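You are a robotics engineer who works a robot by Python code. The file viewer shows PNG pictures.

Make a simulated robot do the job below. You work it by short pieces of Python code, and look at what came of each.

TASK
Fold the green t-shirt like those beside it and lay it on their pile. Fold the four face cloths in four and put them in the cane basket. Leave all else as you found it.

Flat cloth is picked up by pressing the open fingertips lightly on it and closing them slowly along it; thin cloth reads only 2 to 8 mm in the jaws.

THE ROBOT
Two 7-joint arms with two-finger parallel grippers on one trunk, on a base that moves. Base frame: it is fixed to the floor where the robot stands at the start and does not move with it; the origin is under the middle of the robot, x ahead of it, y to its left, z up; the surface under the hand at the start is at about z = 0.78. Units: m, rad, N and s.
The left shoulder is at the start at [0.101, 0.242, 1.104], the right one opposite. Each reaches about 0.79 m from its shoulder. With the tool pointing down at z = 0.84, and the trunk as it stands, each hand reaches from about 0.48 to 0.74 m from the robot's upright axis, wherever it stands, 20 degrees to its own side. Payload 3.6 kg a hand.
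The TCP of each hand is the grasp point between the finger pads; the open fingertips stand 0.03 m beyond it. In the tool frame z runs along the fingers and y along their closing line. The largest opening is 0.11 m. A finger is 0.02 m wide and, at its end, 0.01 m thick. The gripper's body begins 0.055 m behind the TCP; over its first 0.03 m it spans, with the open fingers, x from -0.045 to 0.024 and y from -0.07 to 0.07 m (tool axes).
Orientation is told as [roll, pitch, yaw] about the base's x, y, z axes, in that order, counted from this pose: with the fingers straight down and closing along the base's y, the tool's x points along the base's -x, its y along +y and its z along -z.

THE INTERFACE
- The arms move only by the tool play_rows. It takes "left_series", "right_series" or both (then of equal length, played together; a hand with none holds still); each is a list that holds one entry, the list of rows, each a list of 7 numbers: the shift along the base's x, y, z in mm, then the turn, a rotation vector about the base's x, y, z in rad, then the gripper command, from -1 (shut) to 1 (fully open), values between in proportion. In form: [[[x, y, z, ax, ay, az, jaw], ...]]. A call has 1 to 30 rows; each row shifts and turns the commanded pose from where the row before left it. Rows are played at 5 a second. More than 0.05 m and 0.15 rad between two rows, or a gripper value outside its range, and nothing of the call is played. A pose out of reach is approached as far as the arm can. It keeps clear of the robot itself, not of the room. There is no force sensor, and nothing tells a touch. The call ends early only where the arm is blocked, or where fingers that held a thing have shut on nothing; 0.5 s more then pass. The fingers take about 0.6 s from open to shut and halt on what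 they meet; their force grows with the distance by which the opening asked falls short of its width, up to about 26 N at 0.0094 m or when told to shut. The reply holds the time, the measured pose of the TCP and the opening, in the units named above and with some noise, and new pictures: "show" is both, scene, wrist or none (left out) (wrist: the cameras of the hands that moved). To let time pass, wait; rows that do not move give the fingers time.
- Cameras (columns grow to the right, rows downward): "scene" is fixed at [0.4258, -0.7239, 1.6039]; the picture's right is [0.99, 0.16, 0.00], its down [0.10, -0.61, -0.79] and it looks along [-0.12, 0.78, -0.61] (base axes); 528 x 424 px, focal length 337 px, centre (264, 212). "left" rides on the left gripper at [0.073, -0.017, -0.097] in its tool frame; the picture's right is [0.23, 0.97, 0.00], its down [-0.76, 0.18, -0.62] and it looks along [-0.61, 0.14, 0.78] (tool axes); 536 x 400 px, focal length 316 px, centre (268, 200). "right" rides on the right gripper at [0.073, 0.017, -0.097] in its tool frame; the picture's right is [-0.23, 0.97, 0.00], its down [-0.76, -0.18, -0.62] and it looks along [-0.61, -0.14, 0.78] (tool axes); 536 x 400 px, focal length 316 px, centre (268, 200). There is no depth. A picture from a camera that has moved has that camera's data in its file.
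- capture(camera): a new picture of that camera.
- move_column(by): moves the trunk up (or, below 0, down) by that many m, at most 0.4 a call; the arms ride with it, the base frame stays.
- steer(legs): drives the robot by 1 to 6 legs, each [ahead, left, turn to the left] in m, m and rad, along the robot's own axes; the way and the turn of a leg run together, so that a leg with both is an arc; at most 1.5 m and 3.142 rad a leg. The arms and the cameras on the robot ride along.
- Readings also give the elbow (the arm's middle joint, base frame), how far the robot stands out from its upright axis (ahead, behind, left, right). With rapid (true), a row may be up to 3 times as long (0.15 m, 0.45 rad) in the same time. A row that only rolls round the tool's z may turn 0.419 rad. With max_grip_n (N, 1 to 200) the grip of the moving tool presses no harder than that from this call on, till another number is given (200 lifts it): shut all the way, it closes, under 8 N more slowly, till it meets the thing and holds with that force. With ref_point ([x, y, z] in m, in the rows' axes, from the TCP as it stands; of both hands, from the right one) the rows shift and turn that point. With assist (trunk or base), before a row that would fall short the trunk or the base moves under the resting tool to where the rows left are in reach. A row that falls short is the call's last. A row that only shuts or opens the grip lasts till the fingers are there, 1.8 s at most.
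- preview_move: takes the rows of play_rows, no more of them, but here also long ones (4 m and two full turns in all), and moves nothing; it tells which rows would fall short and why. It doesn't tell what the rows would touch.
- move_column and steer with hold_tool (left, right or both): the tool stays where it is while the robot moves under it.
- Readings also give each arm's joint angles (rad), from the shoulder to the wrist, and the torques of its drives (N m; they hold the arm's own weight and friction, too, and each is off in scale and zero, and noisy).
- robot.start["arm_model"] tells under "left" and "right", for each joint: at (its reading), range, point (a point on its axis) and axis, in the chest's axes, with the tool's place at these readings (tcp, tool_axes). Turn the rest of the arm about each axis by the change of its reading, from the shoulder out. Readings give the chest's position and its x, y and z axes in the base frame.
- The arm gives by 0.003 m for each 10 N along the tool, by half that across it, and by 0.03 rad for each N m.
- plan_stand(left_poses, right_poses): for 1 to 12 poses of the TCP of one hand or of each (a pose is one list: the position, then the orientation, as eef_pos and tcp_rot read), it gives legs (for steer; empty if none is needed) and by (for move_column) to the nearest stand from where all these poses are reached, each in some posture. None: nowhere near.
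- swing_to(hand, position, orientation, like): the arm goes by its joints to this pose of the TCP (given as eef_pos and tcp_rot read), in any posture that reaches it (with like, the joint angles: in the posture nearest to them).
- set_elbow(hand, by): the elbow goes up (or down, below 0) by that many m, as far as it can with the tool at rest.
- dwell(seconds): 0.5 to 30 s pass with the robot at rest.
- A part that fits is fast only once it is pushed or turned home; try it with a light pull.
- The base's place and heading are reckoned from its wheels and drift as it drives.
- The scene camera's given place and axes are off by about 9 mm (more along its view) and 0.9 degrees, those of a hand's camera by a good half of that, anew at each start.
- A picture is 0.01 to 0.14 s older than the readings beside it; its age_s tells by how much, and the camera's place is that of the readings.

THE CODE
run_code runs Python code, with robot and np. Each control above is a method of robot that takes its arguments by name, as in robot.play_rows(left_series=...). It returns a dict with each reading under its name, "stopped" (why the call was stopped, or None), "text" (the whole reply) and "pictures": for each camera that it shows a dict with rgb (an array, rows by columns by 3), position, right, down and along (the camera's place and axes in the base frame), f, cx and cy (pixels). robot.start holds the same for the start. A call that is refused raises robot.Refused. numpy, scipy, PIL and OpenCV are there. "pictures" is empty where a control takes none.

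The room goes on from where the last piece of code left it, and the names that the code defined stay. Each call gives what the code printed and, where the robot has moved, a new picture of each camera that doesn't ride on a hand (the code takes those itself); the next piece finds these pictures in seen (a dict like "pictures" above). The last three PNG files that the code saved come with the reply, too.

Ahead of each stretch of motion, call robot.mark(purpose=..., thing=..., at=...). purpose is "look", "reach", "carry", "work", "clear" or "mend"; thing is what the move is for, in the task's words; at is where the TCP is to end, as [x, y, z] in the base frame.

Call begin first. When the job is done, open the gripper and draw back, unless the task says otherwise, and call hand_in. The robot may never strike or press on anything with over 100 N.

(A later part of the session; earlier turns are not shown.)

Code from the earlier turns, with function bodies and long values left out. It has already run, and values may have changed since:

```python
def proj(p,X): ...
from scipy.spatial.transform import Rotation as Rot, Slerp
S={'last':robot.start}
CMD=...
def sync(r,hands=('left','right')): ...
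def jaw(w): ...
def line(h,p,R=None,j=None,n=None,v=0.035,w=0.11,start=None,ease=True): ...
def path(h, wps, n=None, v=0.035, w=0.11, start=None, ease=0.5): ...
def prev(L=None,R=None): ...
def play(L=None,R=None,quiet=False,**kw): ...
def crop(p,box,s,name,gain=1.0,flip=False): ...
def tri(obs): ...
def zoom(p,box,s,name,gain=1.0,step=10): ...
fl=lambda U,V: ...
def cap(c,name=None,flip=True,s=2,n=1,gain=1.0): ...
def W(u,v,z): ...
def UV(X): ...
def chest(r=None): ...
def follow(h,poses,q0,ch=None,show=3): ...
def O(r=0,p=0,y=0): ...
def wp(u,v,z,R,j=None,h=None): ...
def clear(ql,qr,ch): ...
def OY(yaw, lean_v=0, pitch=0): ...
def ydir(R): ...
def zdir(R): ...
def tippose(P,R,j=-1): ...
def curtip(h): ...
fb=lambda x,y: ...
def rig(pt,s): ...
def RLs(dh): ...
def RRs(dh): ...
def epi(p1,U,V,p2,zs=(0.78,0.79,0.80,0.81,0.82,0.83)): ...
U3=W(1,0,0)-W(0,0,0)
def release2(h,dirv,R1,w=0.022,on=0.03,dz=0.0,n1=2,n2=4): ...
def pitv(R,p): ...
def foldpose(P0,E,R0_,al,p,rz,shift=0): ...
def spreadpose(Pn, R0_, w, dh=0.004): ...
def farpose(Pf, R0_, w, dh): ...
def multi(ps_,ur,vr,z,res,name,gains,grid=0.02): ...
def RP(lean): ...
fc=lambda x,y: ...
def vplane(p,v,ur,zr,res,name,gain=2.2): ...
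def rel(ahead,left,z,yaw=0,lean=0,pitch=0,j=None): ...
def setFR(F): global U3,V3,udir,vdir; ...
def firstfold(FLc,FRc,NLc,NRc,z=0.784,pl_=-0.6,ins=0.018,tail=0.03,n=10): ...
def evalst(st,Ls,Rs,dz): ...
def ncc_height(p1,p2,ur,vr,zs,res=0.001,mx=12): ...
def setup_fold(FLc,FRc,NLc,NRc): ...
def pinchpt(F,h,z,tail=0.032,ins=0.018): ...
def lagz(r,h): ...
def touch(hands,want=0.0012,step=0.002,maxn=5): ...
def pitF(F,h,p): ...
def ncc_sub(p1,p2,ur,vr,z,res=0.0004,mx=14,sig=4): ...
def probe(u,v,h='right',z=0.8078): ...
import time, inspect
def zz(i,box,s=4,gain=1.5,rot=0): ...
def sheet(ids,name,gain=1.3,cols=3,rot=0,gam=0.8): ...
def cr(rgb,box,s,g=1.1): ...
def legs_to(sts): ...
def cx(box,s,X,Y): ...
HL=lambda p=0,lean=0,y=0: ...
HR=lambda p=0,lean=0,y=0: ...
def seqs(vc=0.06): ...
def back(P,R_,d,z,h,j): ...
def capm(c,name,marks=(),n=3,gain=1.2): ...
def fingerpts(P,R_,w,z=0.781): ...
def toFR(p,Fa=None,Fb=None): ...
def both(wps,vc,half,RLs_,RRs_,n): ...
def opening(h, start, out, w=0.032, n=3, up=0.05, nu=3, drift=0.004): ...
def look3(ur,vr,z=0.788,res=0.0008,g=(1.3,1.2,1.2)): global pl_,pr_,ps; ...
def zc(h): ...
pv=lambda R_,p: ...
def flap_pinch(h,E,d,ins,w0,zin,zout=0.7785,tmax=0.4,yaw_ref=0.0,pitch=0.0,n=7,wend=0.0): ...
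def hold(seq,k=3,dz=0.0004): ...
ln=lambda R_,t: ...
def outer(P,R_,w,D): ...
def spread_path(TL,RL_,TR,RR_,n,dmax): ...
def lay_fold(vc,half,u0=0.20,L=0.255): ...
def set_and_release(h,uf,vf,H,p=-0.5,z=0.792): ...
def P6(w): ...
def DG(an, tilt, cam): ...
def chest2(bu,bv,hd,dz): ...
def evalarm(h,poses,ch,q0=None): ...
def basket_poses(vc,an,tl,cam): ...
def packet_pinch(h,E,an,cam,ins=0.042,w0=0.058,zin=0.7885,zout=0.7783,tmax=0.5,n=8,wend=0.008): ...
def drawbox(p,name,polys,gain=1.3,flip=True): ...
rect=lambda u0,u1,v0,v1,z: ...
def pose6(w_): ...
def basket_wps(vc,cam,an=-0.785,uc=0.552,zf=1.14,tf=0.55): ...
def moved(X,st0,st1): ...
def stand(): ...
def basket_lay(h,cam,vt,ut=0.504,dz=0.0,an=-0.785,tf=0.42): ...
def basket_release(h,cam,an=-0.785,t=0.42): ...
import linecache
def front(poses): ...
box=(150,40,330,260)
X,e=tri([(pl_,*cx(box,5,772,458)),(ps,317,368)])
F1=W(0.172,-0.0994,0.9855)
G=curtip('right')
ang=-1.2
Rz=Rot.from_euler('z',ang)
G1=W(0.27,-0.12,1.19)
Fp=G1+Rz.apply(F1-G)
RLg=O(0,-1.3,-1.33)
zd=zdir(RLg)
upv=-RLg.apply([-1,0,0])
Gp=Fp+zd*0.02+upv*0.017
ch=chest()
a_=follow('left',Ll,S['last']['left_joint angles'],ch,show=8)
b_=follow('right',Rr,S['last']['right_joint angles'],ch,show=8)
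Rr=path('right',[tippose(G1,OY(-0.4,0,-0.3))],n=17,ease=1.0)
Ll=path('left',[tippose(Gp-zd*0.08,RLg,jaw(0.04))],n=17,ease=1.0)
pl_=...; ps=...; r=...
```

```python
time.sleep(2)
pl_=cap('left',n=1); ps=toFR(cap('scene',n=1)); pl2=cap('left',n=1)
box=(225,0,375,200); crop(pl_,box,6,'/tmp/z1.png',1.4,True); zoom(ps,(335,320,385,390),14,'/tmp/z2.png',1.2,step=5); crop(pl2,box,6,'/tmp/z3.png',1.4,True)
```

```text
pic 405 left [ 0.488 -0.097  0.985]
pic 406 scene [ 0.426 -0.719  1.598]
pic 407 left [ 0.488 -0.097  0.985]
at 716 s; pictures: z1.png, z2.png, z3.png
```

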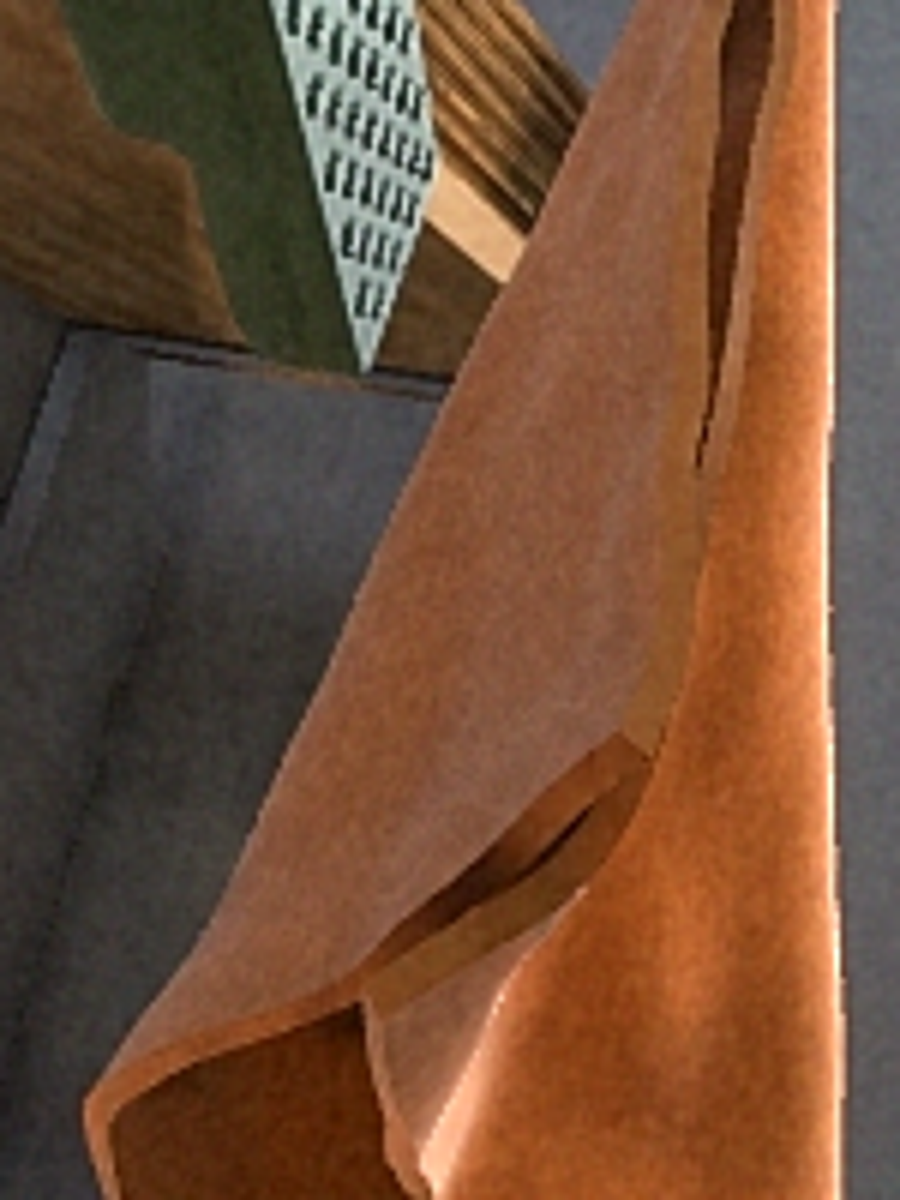

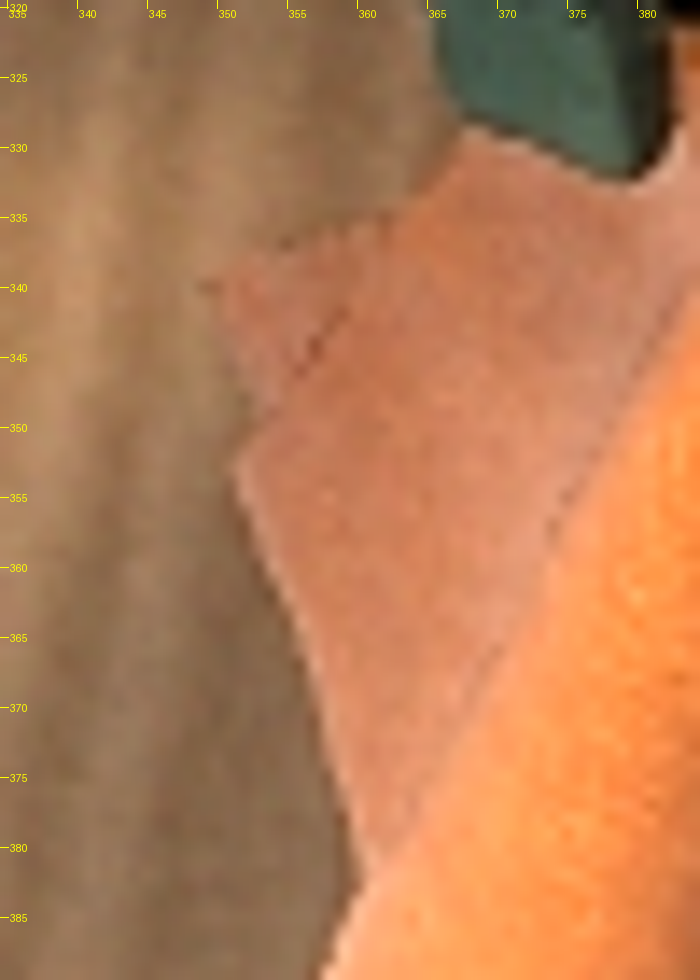

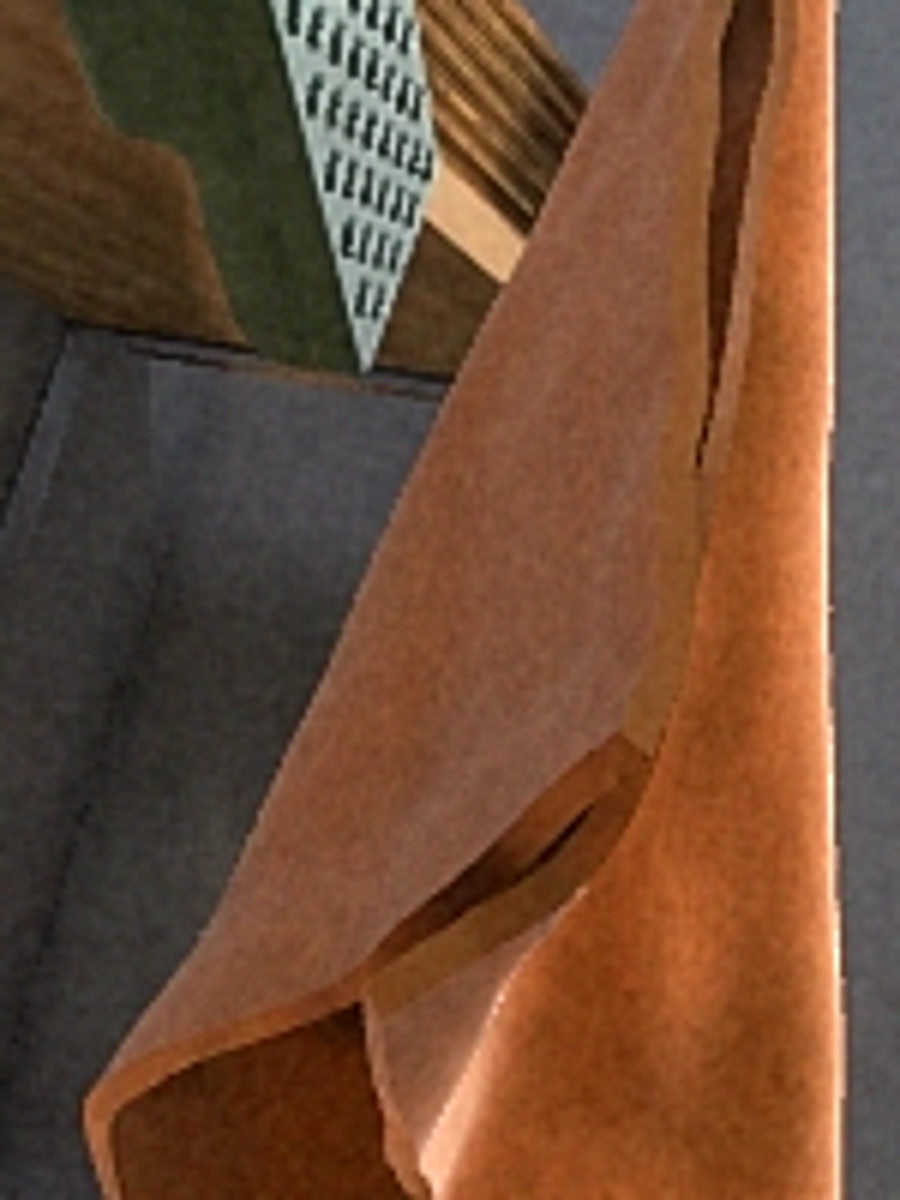

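```python
X,e=tri([(pl_,*cx(box,6,640,750)),(ps,349.8,340.3)]); print('F1',UV(X).round(4),e,((X-Fp)@zd).round(4),((X-Fp)@upv).round(4),((X-Fp)@ydir(RLg)).round(4))
F1n=X
for a,b in [((625,860),(351.8,353.5)),((690,620),(357,344)),((730,400),(364,334))]:
    X2,e=tri([(pl_,*cx(box,6,*a)),(ps,*b)]); print('s2',UV(X2).round(4),e,((X2-X)@zd).round(4),((X2-X)@upv).round(4),((X2-X)@ydir(RLg)).round(4))
print(ydir(RLg),U3)
```

```text
F1 [ 0.2486 -0.0321  0.9901] [array([3. , 1.7]), array([-1. ,  0.2])] -0.0018 0.0038 0.0006
s2 [ 0.2551 -0.0527  0.98  ] [array([4. , 2.3]), array([-1.5,  0.2])] 0.0235 -0.004 0.0014
s2 [ 0.2563 -0.0486  1.006 ] [array([9.4, 5.5]), array([-3.7,  0.7])] 0.0129 0.0201 0.0036
s2 [ 0.26   -0.0442  1.0317] [array([14.7,  9.5]), array([-6.3,  1.6])] 0.0028 0.0439 0.0082
[0.9849 0.1731 0.    ] [ 0.9978 -0.0667  0.    ]
at 716 s; pictures: none, as the robot has not moved
```

```python
sync(S['last'])
Fp=F1n; Gp=Fp+zd*0.019+upv*0.015-ydir(RLg)*0.001
Ll=line('left',tippose(Gp,RLg)[0],RLg,jaw(0.026),n=6)
r=play(Ll,None,quiet=True)
pl_=capm('left','/tmp/l.png',[Fp,Gp],gain=1.5,n=2); ps=toFR(cap('scene',n=2)); zoom(ps,(320,300,400,400),9,'/tmp/z2.png',1.2,step=10)
```

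```text
pic 408 left [ 0.5   -0.172  0.967]
pic 409 scene [ 0.426 -0.719  1.598]
at 718 s; pictures: scene, l.png, z2.png
```

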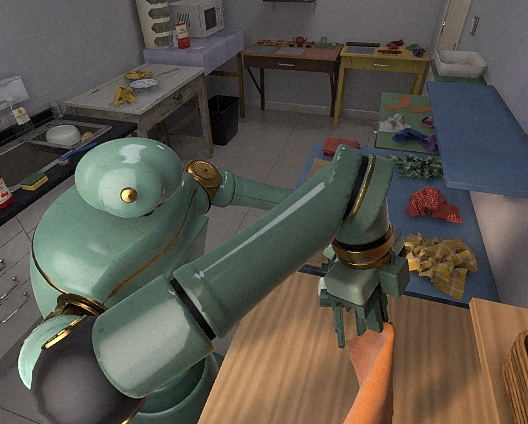

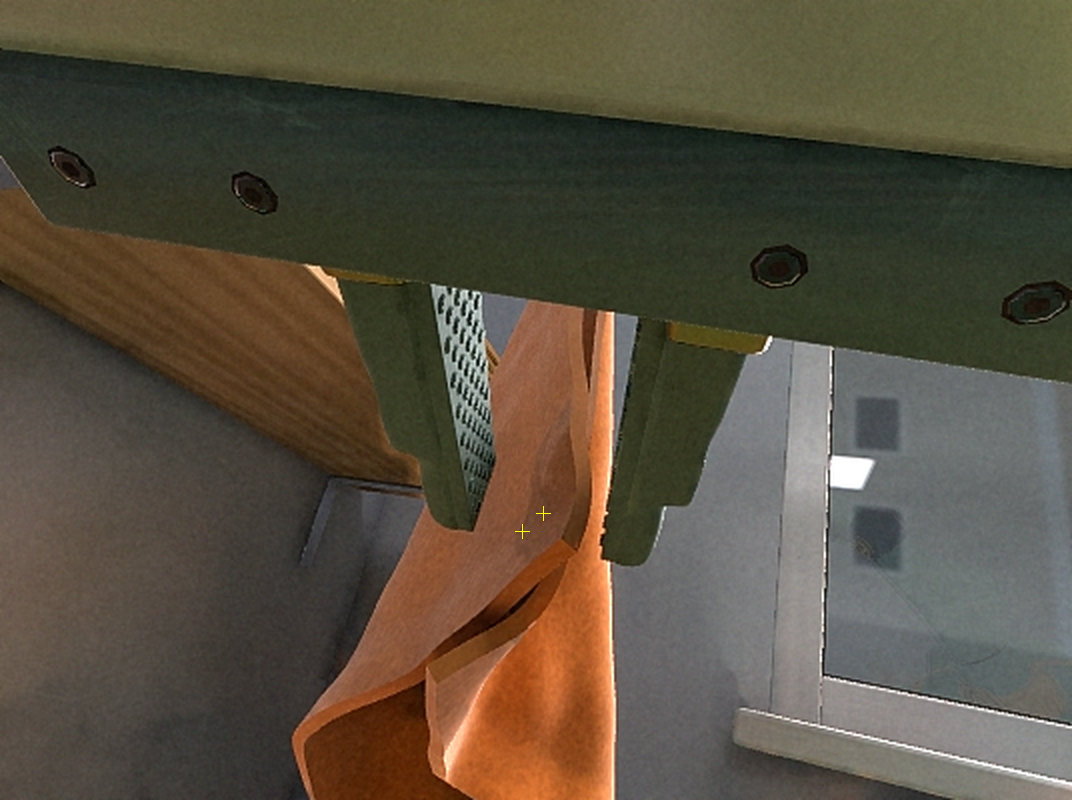

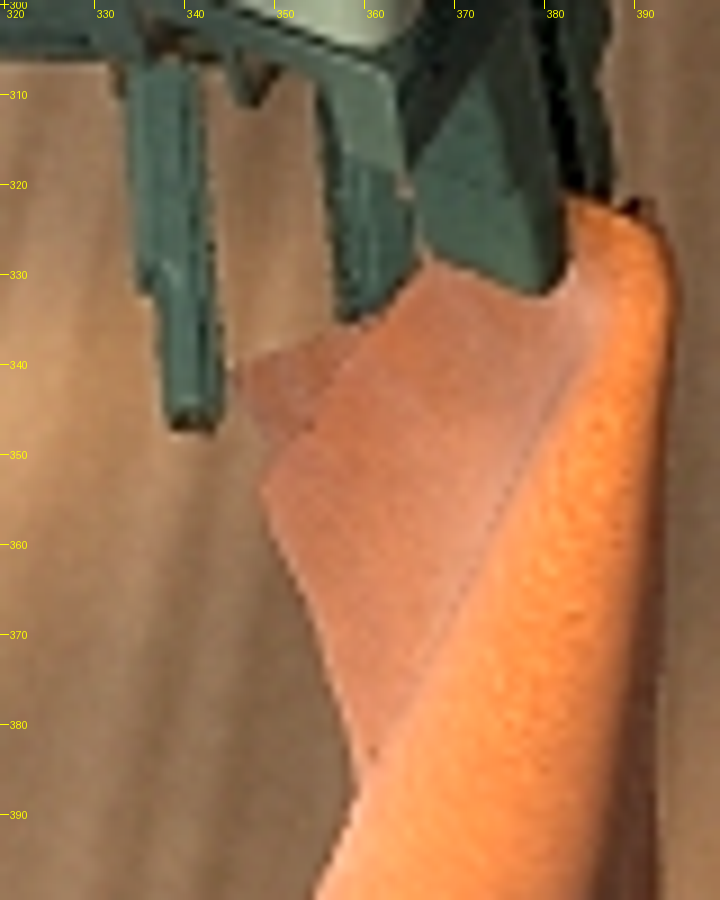

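```python
X,e=tri([(pl_,*fl(571,548)),(ps,346,341.5)]); T=curtip('left'); print('F1',UV(X).round(4),e,((T-X)@zd).round(4),((T-X)@upv).round(4),((T-X)@ydir(RLg)).round(4))
X2,e=tri([(pl_,*fl(556,590)),(ps,349,354)]); print('s2',UV(X2).round(4),e,((T-X2)@zd).round(4),((T-X2)@upv).round(4),((T-X2)@ydir(RLg)).round(4))
for nm,Y in (('near tip',T-ydir(RLg)*0.018),('far tip',T+ydir(RLg)*0.018)): print(nm,proj(ps,Y+upv*0.01)[0].round(1),proj(ps,Y-upv*0.01)[0].round(1))
```

```text
F1 [ 0.2419 -0.0369  0.9901] [array([4.4, 2.4]), array([-1. ,  0.2])] 0.0161 0.0142 0.0067
s2 [ 0.2501 -0.0579  0.9845] [array([4.9, 2.7]), array([-1.3,  0.2])] -0.007 0.0136 0.0037
near tip [341.9 346.8] [340.2 349.5]
far tip [361.4 347.7] [359.2 350.5]
at 718 s; pictures: none, as the robot has not moved
```

```python
p,R_,j=Ll[-1]; y=ydir(RLg)
Lc=hold([(p+(zd*0.003-y*0.003)*min(1,i/2),R_,jaw(0.026*(1-i/3))) for i in (1,2,3)],4,0.0003)
r=play(Lc,None,max_grip_n=12)
pl_=capm('left','/tmp/l.png',gain=1.5,n=2)
sync(S['last'])
Ll,Rr=spread_path(W(0.2,0.03,1.08),HL(-0.25),W(0.2,-0.205,1.08),HR(-0.25),20,0.012)
rp=prev(Ll,Rr)
ch=chest(); a_=follow('left',Ll,S['last']['left_joint angles'],ch,show=0); b_=follow('right',Rr,S['last']['right_joint angles'],ch,show=0)
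print(np.round([clear(x[0],y[0],ch)[0] for x,y in zip(a_,b_)],2), np.round([UV(y[2]) for y in b_][::4],2), np.linalg.norm(curtip('left')-curtip('right')))
```

```text
t=720.2 stopped: None
  left [ 0.532 -0.285  1.008] [-0.014 -1.3   -1.382] open 0.0031 cmd-meas [-0.4 -0.1 -0.1] elbow [0.373, 0.1419, 0.9758]
  right [ 0.543  -0.3765  1.2184] [ 0.113 -0.274 -0.477] open 0.0044 cmd-meas [ 0.  -0.2  0. ] elbow [0.2941, -0.57, 1.315]
  base [-0.0009, -0.2264, -0.065] chest [0.084, -0.2267, 1.1058]
pic 410 left [ 0.497 -0.175  0.967]
every row is in reach
[0.16 0.16 0.16 0.16 0.16 0.16 0.16 0.15 0.15 0.14 0.14 0.13 0.13 0.13 0.13 0.13 0.13 0.12 0.12 0.11] [[ 0.05 -0.34  1.29]
 [ 0.05 -0.36  1.27]
 [ 0.04 -0.39  1.26]
 [ 0.03 -0.43  1.24]
 [ 0.02 -0.44  1.22]] 0.2006842228013462
at 720 s; pictures: scene, l.png
```

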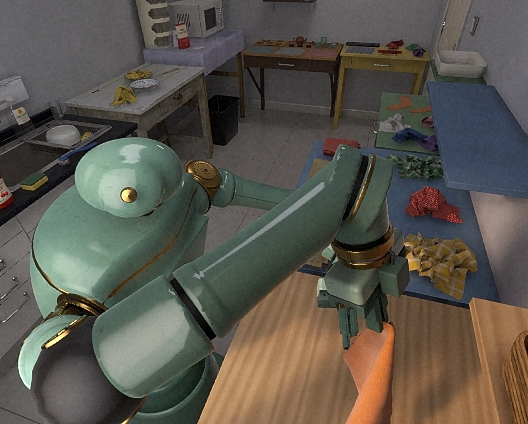

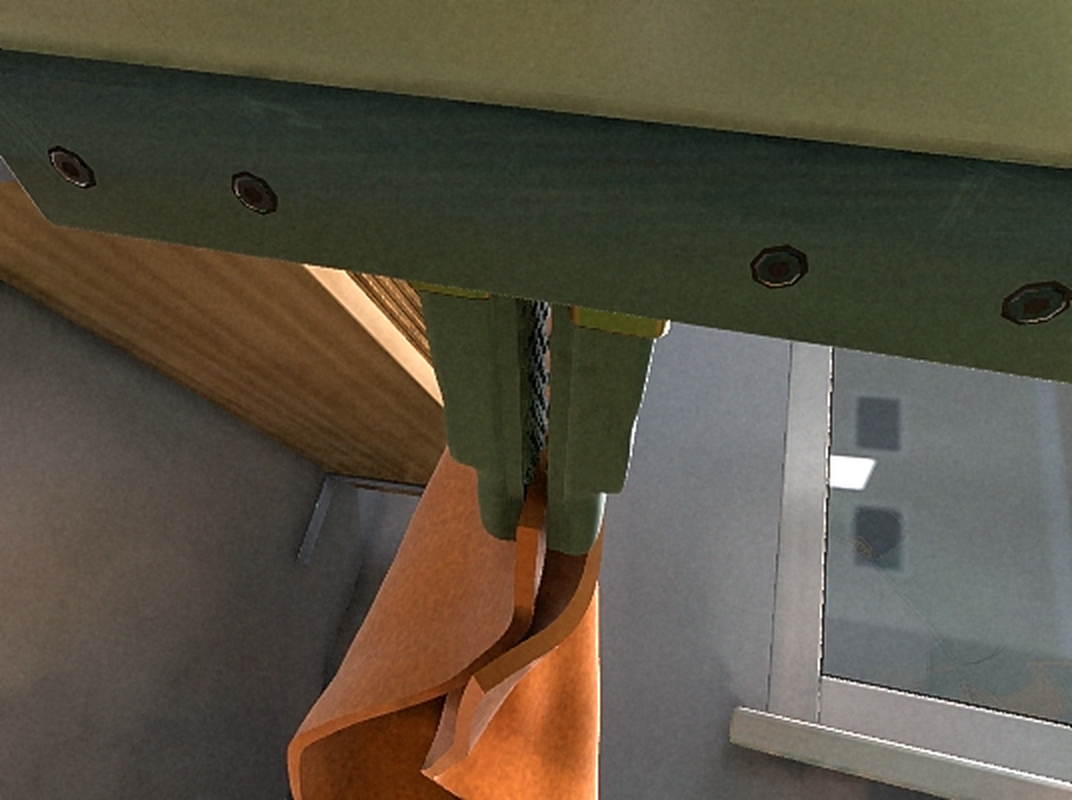

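```python
Ll,Rr=spread_path(W(0.2,0.028,1.08),HL(-0.25),W(0.2,-0.198,1.08),HR(-0.25),20,0.008)
rp=prev(Ll,Rr)
if 'every row' in rp['text']:
    robot.mark(purpose='work',thing='orange face cloth',at=[float(x) for x in Rr[-1][0]])
    r=play(Ll,Rr); time.sleep(1)
    pl_=capm('left','/tmp/l.png',gain=1.2,n=2); pr_=capm('right','/tmp/r.png',gain=1.1,n=2); ps=toFR(capm('scene','/tmp/s.png',n=2))
```

```text
every row is in reach
t=724.8 stopped: None
  left [ 0.4839 -0.2246  1.1097] [ 0.251  0.    -1.637] open 0.0031 cmd-meas [ 0.4  0.3 -0.6] elbow [0.387, 0.061, 1.254]
  right [ 0.4681 -0.4492  1.1091] [-0.246 -0.002  1.504] open 0.0044 cmd-meas [ 1.1 -0.6 -0. ] elbow [0.297, -0.6862, 1.1901]
  base [-0.0009, -0.2264, -0.065] chest [0.0841, -0.2268, 1.1055]
pic 411 left [ 0.45  -0.151  1.202]
pic 412 right [ 0.425 -0.512  1.195]
pic 413 scene [ 0.426 -0.719  1.598]
at 727 s; pictures: scene, l.png, r.png, s.png
```

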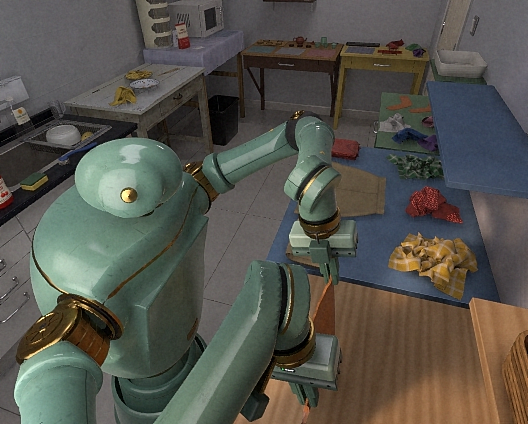

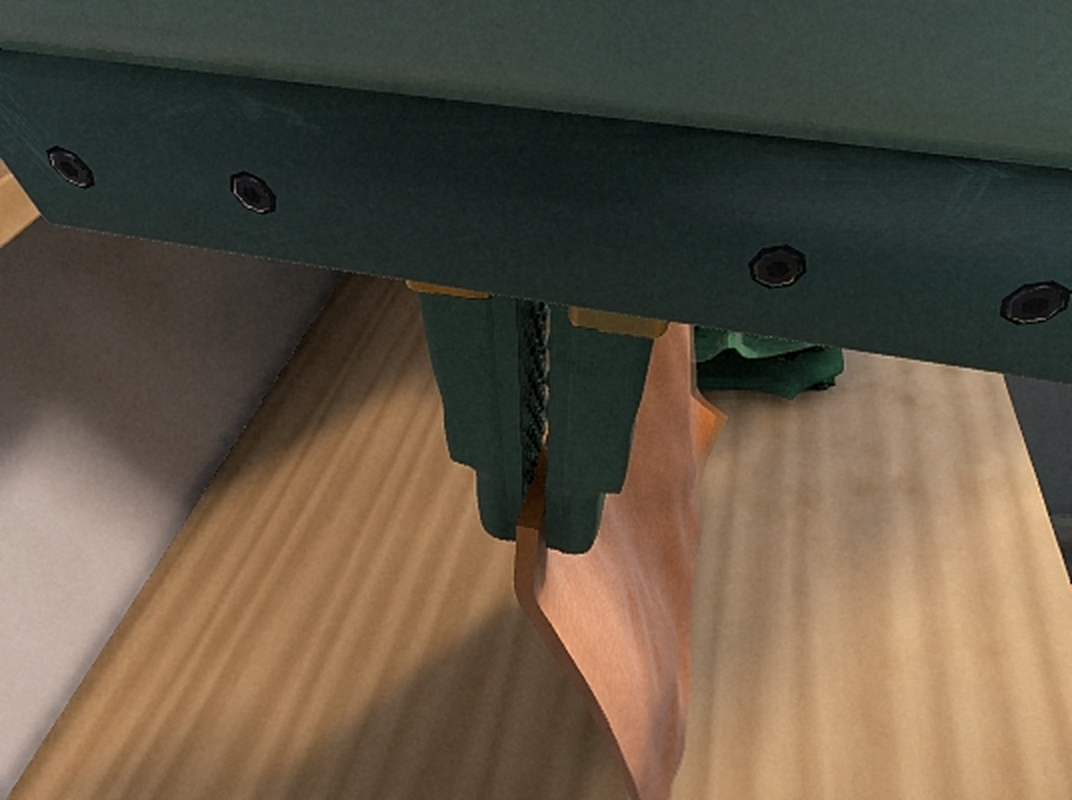

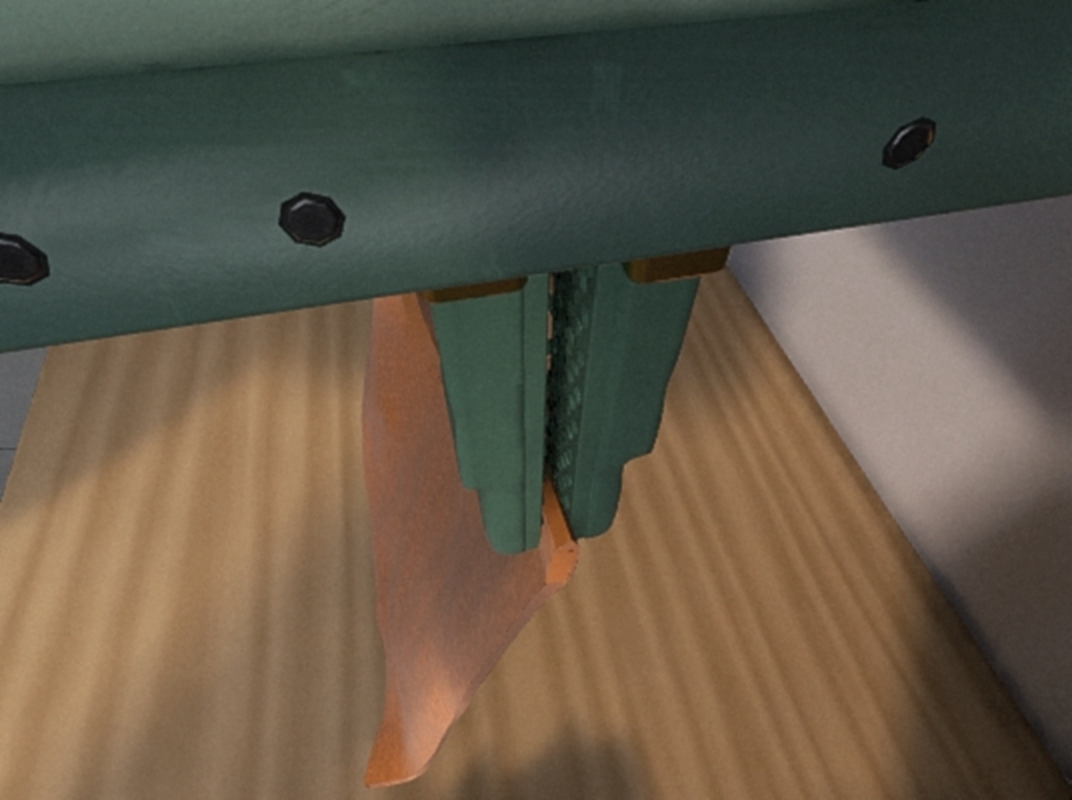

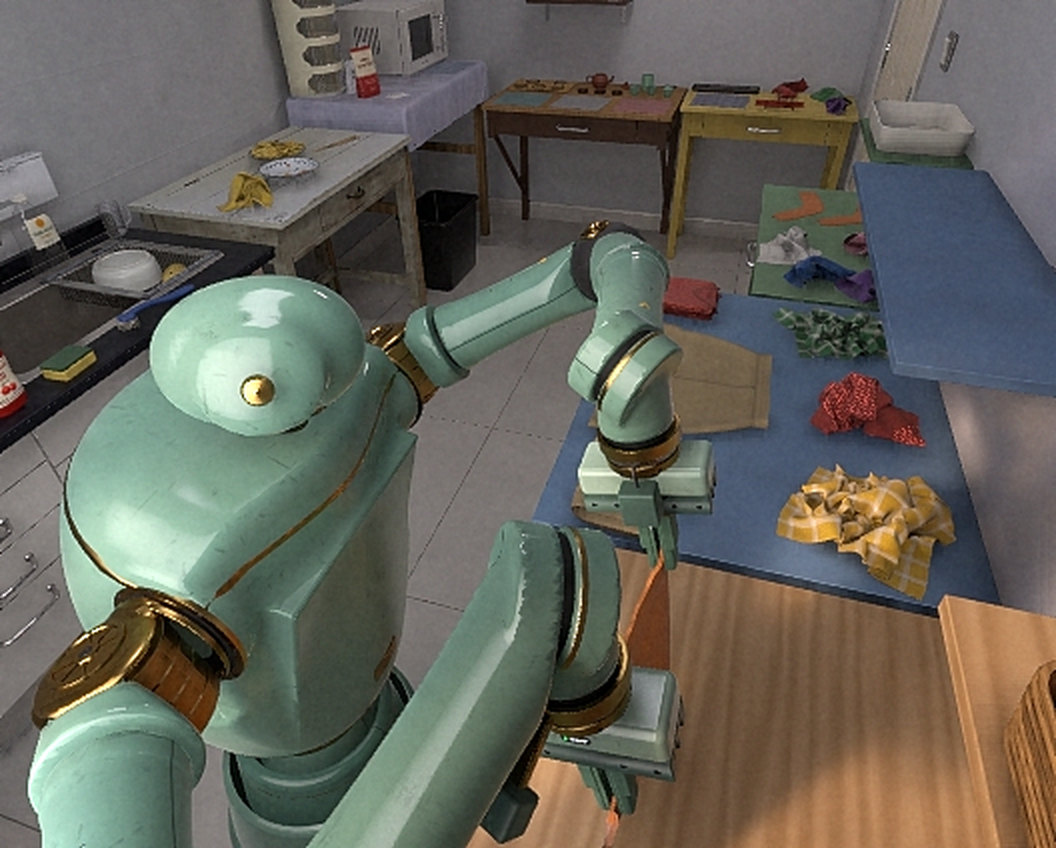

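```python
X,e=tri([(pl_,*fl(726,416)),(pr_,*fl(365,785))]); print(UV(X).round(3),e)
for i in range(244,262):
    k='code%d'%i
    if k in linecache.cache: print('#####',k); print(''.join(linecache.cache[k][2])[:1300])
```

```text
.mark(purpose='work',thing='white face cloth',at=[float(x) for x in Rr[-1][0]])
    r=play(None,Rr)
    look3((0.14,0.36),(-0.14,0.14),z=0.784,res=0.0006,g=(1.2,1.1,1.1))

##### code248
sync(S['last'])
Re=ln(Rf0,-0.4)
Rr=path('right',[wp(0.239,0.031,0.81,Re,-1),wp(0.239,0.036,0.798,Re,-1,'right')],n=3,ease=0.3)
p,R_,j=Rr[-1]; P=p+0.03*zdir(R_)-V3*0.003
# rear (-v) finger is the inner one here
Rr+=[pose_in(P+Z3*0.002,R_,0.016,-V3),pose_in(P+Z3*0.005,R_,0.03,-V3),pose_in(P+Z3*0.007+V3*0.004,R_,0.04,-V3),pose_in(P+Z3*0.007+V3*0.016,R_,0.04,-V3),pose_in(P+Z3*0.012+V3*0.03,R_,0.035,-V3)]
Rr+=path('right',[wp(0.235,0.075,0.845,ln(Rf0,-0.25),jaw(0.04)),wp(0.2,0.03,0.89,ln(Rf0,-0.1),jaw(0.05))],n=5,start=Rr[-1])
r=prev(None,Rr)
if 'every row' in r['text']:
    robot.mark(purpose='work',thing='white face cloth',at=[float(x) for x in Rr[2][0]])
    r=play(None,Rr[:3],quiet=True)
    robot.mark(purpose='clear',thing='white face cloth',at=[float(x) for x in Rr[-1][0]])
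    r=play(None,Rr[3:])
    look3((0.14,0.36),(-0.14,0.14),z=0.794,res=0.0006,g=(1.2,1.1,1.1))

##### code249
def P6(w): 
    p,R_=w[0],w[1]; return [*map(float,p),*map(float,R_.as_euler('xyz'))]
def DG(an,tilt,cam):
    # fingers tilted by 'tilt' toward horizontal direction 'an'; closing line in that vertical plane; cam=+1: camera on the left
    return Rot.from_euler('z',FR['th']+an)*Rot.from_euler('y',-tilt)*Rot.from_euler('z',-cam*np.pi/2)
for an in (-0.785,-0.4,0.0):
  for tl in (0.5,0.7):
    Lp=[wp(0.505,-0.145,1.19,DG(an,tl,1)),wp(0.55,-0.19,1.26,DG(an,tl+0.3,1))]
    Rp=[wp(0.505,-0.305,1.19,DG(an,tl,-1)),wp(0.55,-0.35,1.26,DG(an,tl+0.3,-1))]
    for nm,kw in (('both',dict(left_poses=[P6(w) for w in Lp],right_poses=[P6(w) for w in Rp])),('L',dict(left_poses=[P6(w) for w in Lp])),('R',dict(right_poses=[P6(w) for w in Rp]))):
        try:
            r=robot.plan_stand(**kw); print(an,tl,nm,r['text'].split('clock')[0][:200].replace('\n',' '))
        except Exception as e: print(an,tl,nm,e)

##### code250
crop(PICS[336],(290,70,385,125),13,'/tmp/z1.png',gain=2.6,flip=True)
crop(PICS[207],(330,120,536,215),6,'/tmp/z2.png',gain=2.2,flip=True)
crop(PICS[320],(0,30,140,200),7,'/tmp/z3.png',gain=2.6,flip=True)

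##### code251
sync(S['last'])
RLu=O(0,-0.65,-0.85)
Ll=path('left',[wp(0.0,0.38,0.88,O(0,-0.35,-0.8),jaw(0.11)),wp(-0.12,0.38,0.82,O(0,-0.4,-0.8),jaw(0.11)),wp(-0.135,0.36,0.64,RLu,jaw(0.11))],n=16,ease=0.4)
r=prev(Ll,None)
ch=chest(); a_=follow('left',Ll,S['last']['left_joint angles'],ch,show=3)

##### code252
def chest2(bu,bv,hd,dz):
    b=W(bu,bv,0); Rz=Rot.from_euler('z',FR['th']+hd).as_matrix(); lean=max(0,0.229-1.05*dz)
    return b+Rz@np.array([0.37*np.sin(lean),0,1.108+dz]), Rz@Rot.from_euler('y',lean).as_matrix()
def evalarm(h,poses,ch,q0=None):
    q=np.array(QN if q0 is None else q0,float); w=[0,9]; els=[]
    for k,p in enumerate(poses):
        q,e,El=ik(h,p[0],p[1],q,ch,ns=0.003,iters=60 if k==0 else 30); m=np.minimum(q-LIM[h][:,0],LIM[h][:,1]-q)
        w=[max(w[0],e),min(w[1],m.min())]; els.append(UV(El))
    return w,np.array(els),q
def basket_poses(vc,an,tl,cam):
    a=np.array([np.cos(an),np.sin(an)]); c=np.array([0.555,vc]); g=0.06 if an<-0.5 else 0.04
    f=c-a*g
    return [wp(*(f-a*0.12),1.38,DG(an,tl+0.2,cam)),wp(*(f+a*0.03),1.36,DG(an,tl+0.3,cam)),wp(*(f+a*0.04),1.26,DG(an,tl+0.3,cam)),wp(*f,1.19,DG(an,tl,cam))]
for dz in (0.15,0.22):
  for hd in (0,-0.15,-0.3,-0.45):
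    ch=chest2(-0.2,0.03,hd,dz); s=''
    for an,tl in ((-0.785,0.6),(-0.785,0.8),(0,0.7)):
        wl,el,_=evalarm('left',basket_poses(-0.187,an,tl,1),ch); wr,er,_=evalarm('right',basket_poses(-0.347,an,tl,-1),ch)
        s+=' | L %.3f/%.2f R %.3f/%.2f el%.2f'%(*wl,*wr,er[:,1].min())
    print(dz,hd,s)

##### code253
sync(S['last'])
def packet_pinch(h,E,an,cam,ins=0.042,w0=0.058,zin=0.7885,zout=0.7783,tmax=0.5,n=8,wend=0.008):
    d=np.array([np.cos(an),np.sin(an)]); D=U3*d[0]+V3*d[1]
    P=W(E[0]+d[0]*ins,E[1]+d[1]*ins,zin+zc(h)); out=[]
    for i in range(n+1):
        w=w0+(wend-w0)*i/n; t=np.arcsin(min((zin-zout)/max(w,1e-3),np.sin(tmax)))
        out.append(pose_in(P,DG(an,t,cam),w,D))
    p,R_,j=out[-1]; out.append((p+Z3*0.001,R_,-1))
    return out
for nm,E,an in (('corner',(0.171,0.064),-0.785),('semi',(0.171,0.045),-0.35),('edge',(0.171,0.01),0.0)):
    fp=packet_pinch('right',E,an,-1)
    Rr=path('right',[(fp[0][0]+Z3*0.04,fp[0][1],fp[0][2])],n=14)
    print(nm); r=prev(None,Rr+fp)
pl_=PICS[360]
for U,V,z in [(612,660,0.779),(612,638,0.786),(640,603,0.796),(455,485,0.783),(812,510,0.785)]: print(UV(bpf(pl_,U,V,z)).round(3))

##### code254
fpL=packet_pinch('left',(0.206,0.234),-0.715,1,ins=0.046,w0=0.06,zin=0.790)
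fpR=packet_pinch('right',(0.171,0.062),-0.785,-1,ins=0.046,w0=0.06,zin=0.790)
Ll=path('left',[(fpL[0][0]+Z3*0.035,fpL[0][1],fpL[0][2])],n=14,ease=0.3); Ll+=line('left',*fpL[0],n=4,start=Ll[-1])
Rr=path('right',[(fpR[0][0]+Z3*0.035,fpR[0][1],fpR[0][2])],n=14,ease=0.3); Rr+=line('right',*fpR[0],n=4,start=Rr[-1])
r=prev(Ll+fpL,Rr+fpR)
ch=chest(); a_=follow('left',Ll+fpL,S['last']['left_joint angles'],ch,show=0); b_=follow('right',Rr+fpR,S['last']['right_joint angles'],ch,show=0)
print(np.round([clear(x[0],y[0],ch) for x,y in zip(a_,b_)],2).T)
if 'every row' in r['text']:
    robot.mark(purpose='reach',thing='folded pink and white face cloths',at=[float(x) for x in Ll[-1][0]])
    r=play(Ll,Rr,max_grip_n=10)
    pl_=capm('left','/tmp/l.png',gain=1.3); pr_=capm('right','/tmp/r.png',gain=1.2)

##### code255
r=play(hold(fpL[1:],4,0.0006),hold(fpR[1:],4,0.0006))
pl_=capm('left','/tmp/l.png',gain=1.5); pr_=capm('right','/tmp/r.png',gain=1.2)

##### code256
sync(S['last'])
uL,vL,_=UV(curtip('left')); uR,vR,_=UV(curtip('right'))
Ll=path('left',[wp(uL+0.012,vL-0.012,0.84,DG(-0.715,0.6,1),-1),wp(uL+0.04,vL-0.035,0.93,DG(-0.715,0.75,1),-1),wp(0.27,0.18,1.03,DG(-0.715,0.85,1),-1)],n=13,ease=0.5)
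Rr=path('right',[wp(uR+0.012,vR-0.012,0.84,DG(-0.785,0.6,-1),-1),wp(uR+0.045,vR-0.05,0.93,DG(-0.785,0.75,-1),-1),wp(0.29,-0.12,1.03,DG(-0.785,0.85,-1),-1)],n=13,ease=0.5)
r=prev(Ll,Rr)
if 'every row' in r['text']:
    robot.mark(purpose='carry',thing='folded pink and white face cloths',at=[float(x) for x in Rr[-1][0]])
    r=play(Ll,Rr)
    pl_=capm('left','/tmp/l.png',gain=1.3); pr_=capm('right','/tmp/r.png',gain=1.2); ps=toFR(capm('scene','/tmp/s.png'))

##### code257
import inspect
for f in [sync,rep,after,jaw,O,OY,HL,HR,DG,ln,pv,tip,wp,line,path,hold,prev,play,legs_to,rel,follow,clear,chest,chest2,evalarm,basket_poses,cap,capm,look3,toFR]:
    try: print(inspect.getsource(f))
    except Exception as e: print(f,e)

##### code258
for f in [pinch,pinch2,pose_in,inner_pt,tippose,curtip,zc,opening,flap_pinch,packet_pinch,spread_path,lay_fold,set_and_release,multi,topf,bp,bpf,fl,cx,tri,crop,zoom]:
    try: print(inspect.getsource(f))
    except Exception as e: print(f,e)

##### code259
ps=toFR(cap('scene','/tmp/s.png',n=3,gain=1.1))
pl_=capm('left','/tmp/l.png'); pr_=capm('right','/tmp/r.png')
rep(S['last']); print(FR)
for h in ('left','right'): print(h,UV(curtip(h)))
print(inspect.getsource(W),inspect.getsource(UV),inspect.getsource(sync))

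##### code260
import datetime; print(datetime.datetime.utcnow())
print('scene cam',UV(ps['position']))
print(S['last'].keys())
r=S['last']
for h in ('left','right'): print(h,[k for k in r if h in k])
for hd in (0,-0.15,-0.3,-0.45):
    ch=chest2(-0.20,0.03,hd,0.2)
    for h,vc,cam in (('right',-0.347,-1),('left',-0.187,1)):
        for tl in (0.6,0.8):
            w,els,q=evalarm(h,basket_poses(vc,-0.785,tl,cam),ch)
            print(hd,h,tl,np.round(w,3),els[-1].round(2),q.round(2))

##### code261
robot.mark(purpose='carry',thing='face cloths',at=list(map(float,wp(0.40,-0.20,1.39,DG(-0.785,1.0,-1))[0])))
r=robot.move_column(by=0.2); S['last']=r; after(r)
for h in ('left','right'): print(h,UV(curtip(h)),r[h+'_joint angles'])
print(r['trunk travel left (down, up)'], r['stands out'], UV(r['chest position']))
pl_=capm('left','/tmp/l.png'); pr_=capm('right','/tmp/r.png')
at 727 s; pictures: none, as the robot has not moved
```

```python
print(UV(X).round(3),e)
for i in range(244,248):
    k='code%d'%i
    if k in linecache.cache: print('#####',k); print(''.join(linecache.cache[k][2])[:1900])
```

```text
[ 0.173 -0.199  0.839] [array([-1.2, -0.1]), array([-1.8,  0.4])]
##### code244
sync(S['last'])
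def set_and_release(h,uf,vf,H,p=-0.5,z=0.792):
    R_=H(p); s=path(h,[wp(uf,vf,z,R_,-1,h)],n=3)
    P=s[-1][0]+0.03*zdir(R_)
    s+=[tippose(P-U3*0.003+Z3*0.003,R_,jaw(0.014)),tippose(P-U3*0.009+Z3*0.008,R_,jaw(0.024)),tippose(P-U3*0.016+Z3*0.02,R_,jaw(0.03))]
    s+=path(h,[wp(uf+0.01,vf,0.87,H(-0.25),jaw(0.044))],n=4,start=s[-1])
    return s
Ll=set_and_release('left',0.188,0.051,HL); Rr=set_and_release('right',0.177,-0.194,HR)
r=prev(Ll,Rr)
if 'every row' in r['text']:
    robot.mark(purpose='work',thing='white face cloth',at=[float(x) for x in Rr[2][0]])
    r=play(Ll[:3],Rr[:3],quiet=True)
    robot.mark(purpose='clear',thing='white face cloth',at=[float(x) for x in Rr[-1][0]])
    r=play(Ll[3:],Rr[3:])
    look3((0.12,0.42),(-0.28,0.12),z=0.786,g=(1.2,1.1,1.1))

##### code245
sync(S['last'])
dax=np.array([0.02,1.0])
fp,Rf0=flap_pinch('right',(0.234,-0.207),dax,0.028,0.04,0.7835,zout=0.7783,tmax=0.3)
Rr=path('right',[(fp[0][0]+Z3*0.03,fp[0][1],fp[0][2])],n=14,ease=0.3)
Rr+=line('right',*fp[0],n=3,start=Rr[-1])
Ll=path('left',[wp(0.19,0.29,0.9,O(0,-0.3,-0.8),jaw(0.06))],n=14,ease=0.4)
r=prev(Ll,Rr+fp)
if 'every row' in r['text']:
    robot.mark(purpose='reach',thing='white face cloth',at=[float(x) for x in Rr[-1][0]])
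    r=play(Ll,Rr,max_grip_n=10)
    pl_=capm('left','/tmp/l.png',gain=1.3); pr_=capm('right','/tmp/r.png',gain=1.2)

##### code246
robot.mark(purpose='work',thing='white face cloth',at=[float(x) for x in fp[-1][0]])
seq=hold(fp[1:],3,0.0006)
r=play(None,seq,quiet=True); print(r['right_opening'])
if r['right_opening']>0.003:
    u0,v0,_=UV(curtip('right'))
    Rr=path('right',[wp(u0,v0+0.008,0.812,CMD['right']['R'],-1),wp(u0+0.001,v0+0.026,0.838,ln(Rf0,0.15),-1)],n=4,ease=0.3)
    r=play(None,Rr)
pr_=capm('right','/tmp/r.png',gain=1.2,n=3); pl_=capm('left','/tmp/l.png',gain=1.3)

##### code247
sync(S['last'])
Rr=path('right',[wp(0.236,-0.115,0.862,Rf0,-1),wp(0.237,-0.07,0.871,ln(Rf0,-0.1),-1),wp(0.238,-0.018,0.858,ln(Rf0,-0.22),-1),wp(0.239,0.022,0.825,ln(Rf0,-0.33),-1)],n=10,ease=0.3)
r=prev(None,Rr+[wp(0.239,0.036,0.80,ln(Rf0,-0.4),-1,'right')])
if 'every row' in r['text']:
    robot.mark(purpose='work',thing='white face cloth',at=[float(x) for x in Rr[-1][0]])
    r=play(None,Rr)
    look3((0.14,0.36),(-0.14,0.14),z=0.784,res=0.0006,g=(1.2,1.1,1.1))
at 727 s; pictures: none, as the robot has not moved
```

```python
sync(S['last'])
Ll,Rr=lay_fold(-0.072,0.118,L=0.25)
r=prev(Ll,Rr)
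if 'every row' in r['text']:
    robot.mark(purpose='work',thing='orange face cloth',at=[float(x) for x in Rr[-1][0]])
    r=play(Ll,Rr)
    look3((0.12,0.42),(-0.28,0.12),z=0.782,g=(1.3,1.2,1.1))
```

```text
every row is in reach
t=731.7 stopped: None
  left [ 0.524  -0.2094  0.853 ] [ 0.295 -0.004 -1.635] open 0.0031 cmd-meas [-0.1  0.5  0.7] elbow [0.423, 0.078, 1.078]
  right [ 0.508  -0.4454  0.8542] [-0.295  0.     1.501] open 0.0044 cmd-meas [ 0.2  1.  -0.5] elbow [0.2981, -0.6849, 1.0139]
  base [-0.0009, -0.2264, -0.065] chest [0.0842, -0.2268, 1.1053]
pic 414 left [ 0.487 -0.136  0.943]
pic 415 right [ 0.461 -0.508  0.938]
pic 416 scene [ 0.426 -0.719  1.598]
at 732 s; pictures: scene, l.png, r.png, z1.png
```

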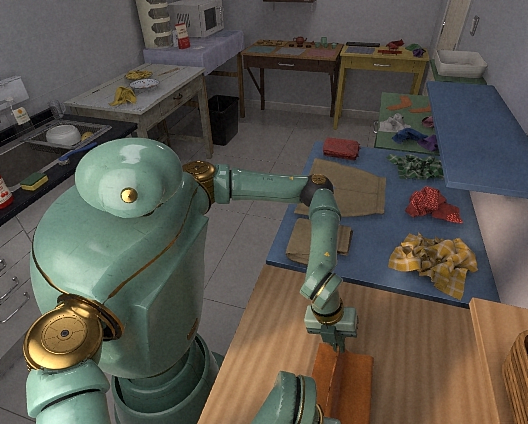

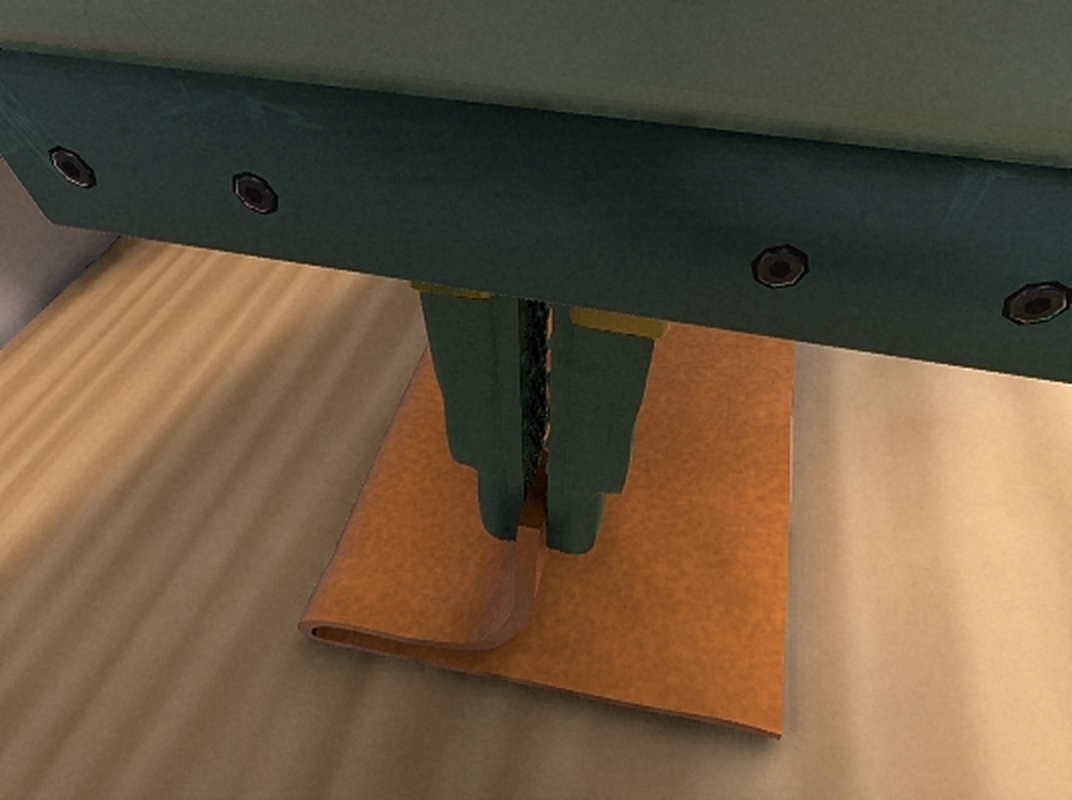

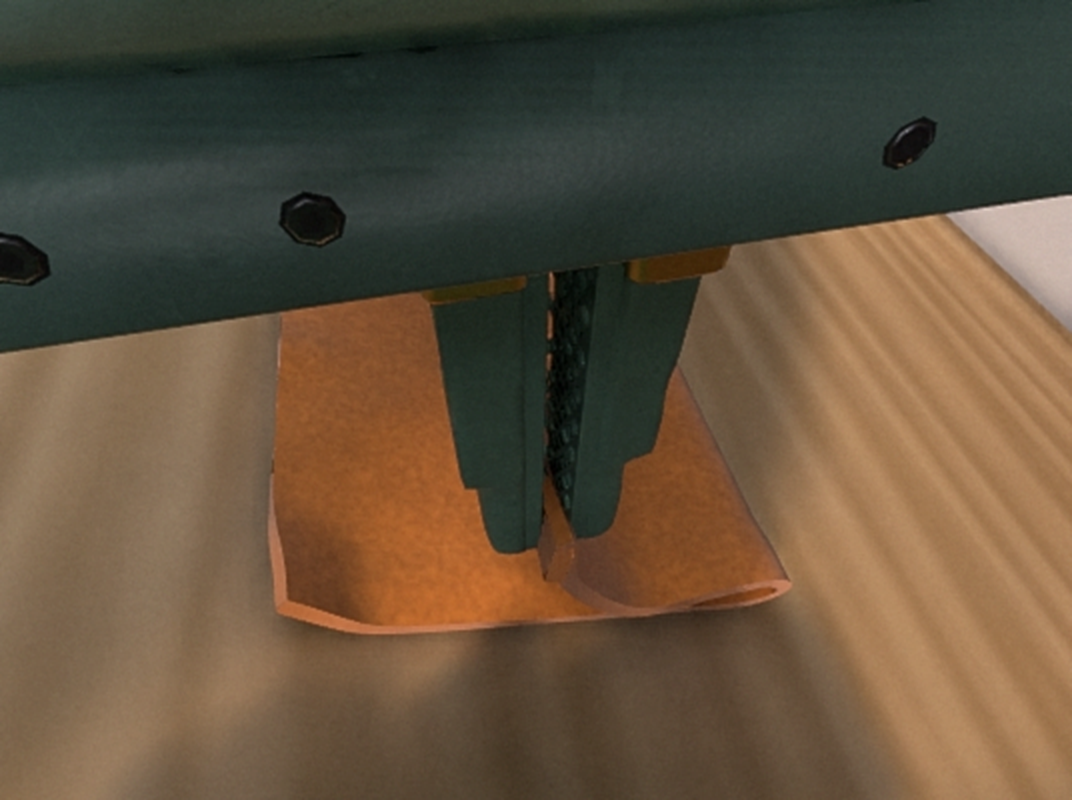

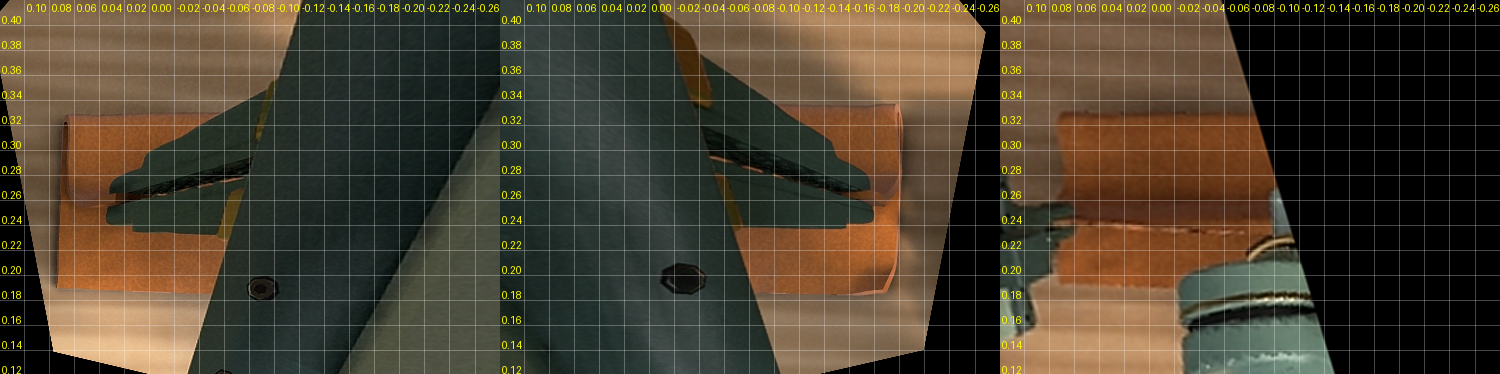

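```python
sync(S['last'])
Ll=path('left',[wp(0.217,0.057,0.812,HL(-0.4),-1,'left')],n=4)
Rr=path('right',[wp(0.21,-0.180,0.812,HR(-0.4),-1,'right')],n=4)
r=prev(Ll,Rr)
if 'every row' in r['text']:
    r=play(Ll,Rr)
    look3((0.14,0.38),(-0.25,0.12),z=0.783,res=0.0007,g=(1.3,1.2,1.1))
```

```text
every row is in reach
t=733.1 stopped: None
  left [ 0.4994 -0.1962  0.8394] [ 0.405  0.005 -1.639] open 0.0031 cmd-meas [-0.5 -0.  -0.2] elbow [0.419, 0.0919, 1.0701]
  right [ 0.4767 -0.4318  0.8416] [-0.405  0.     1.506] open 0.0044 cmd-meas [-0.6 -0.5  0.3] elbow [0.285, -0.6909, 1.0]
  base [-0.0009, -0.2264, -0.065] chest [0.0842, -0.2269, 1.1053]
pic 417 left [ 0.452 -0.123  0.925]
pic 418 right [ 0.421 -0.494  0.92 ]
pic 419 scene [ 0.426 -0.719  1.598]
at 733 s; pictures: scene, l.png, r.png, z1.png
```

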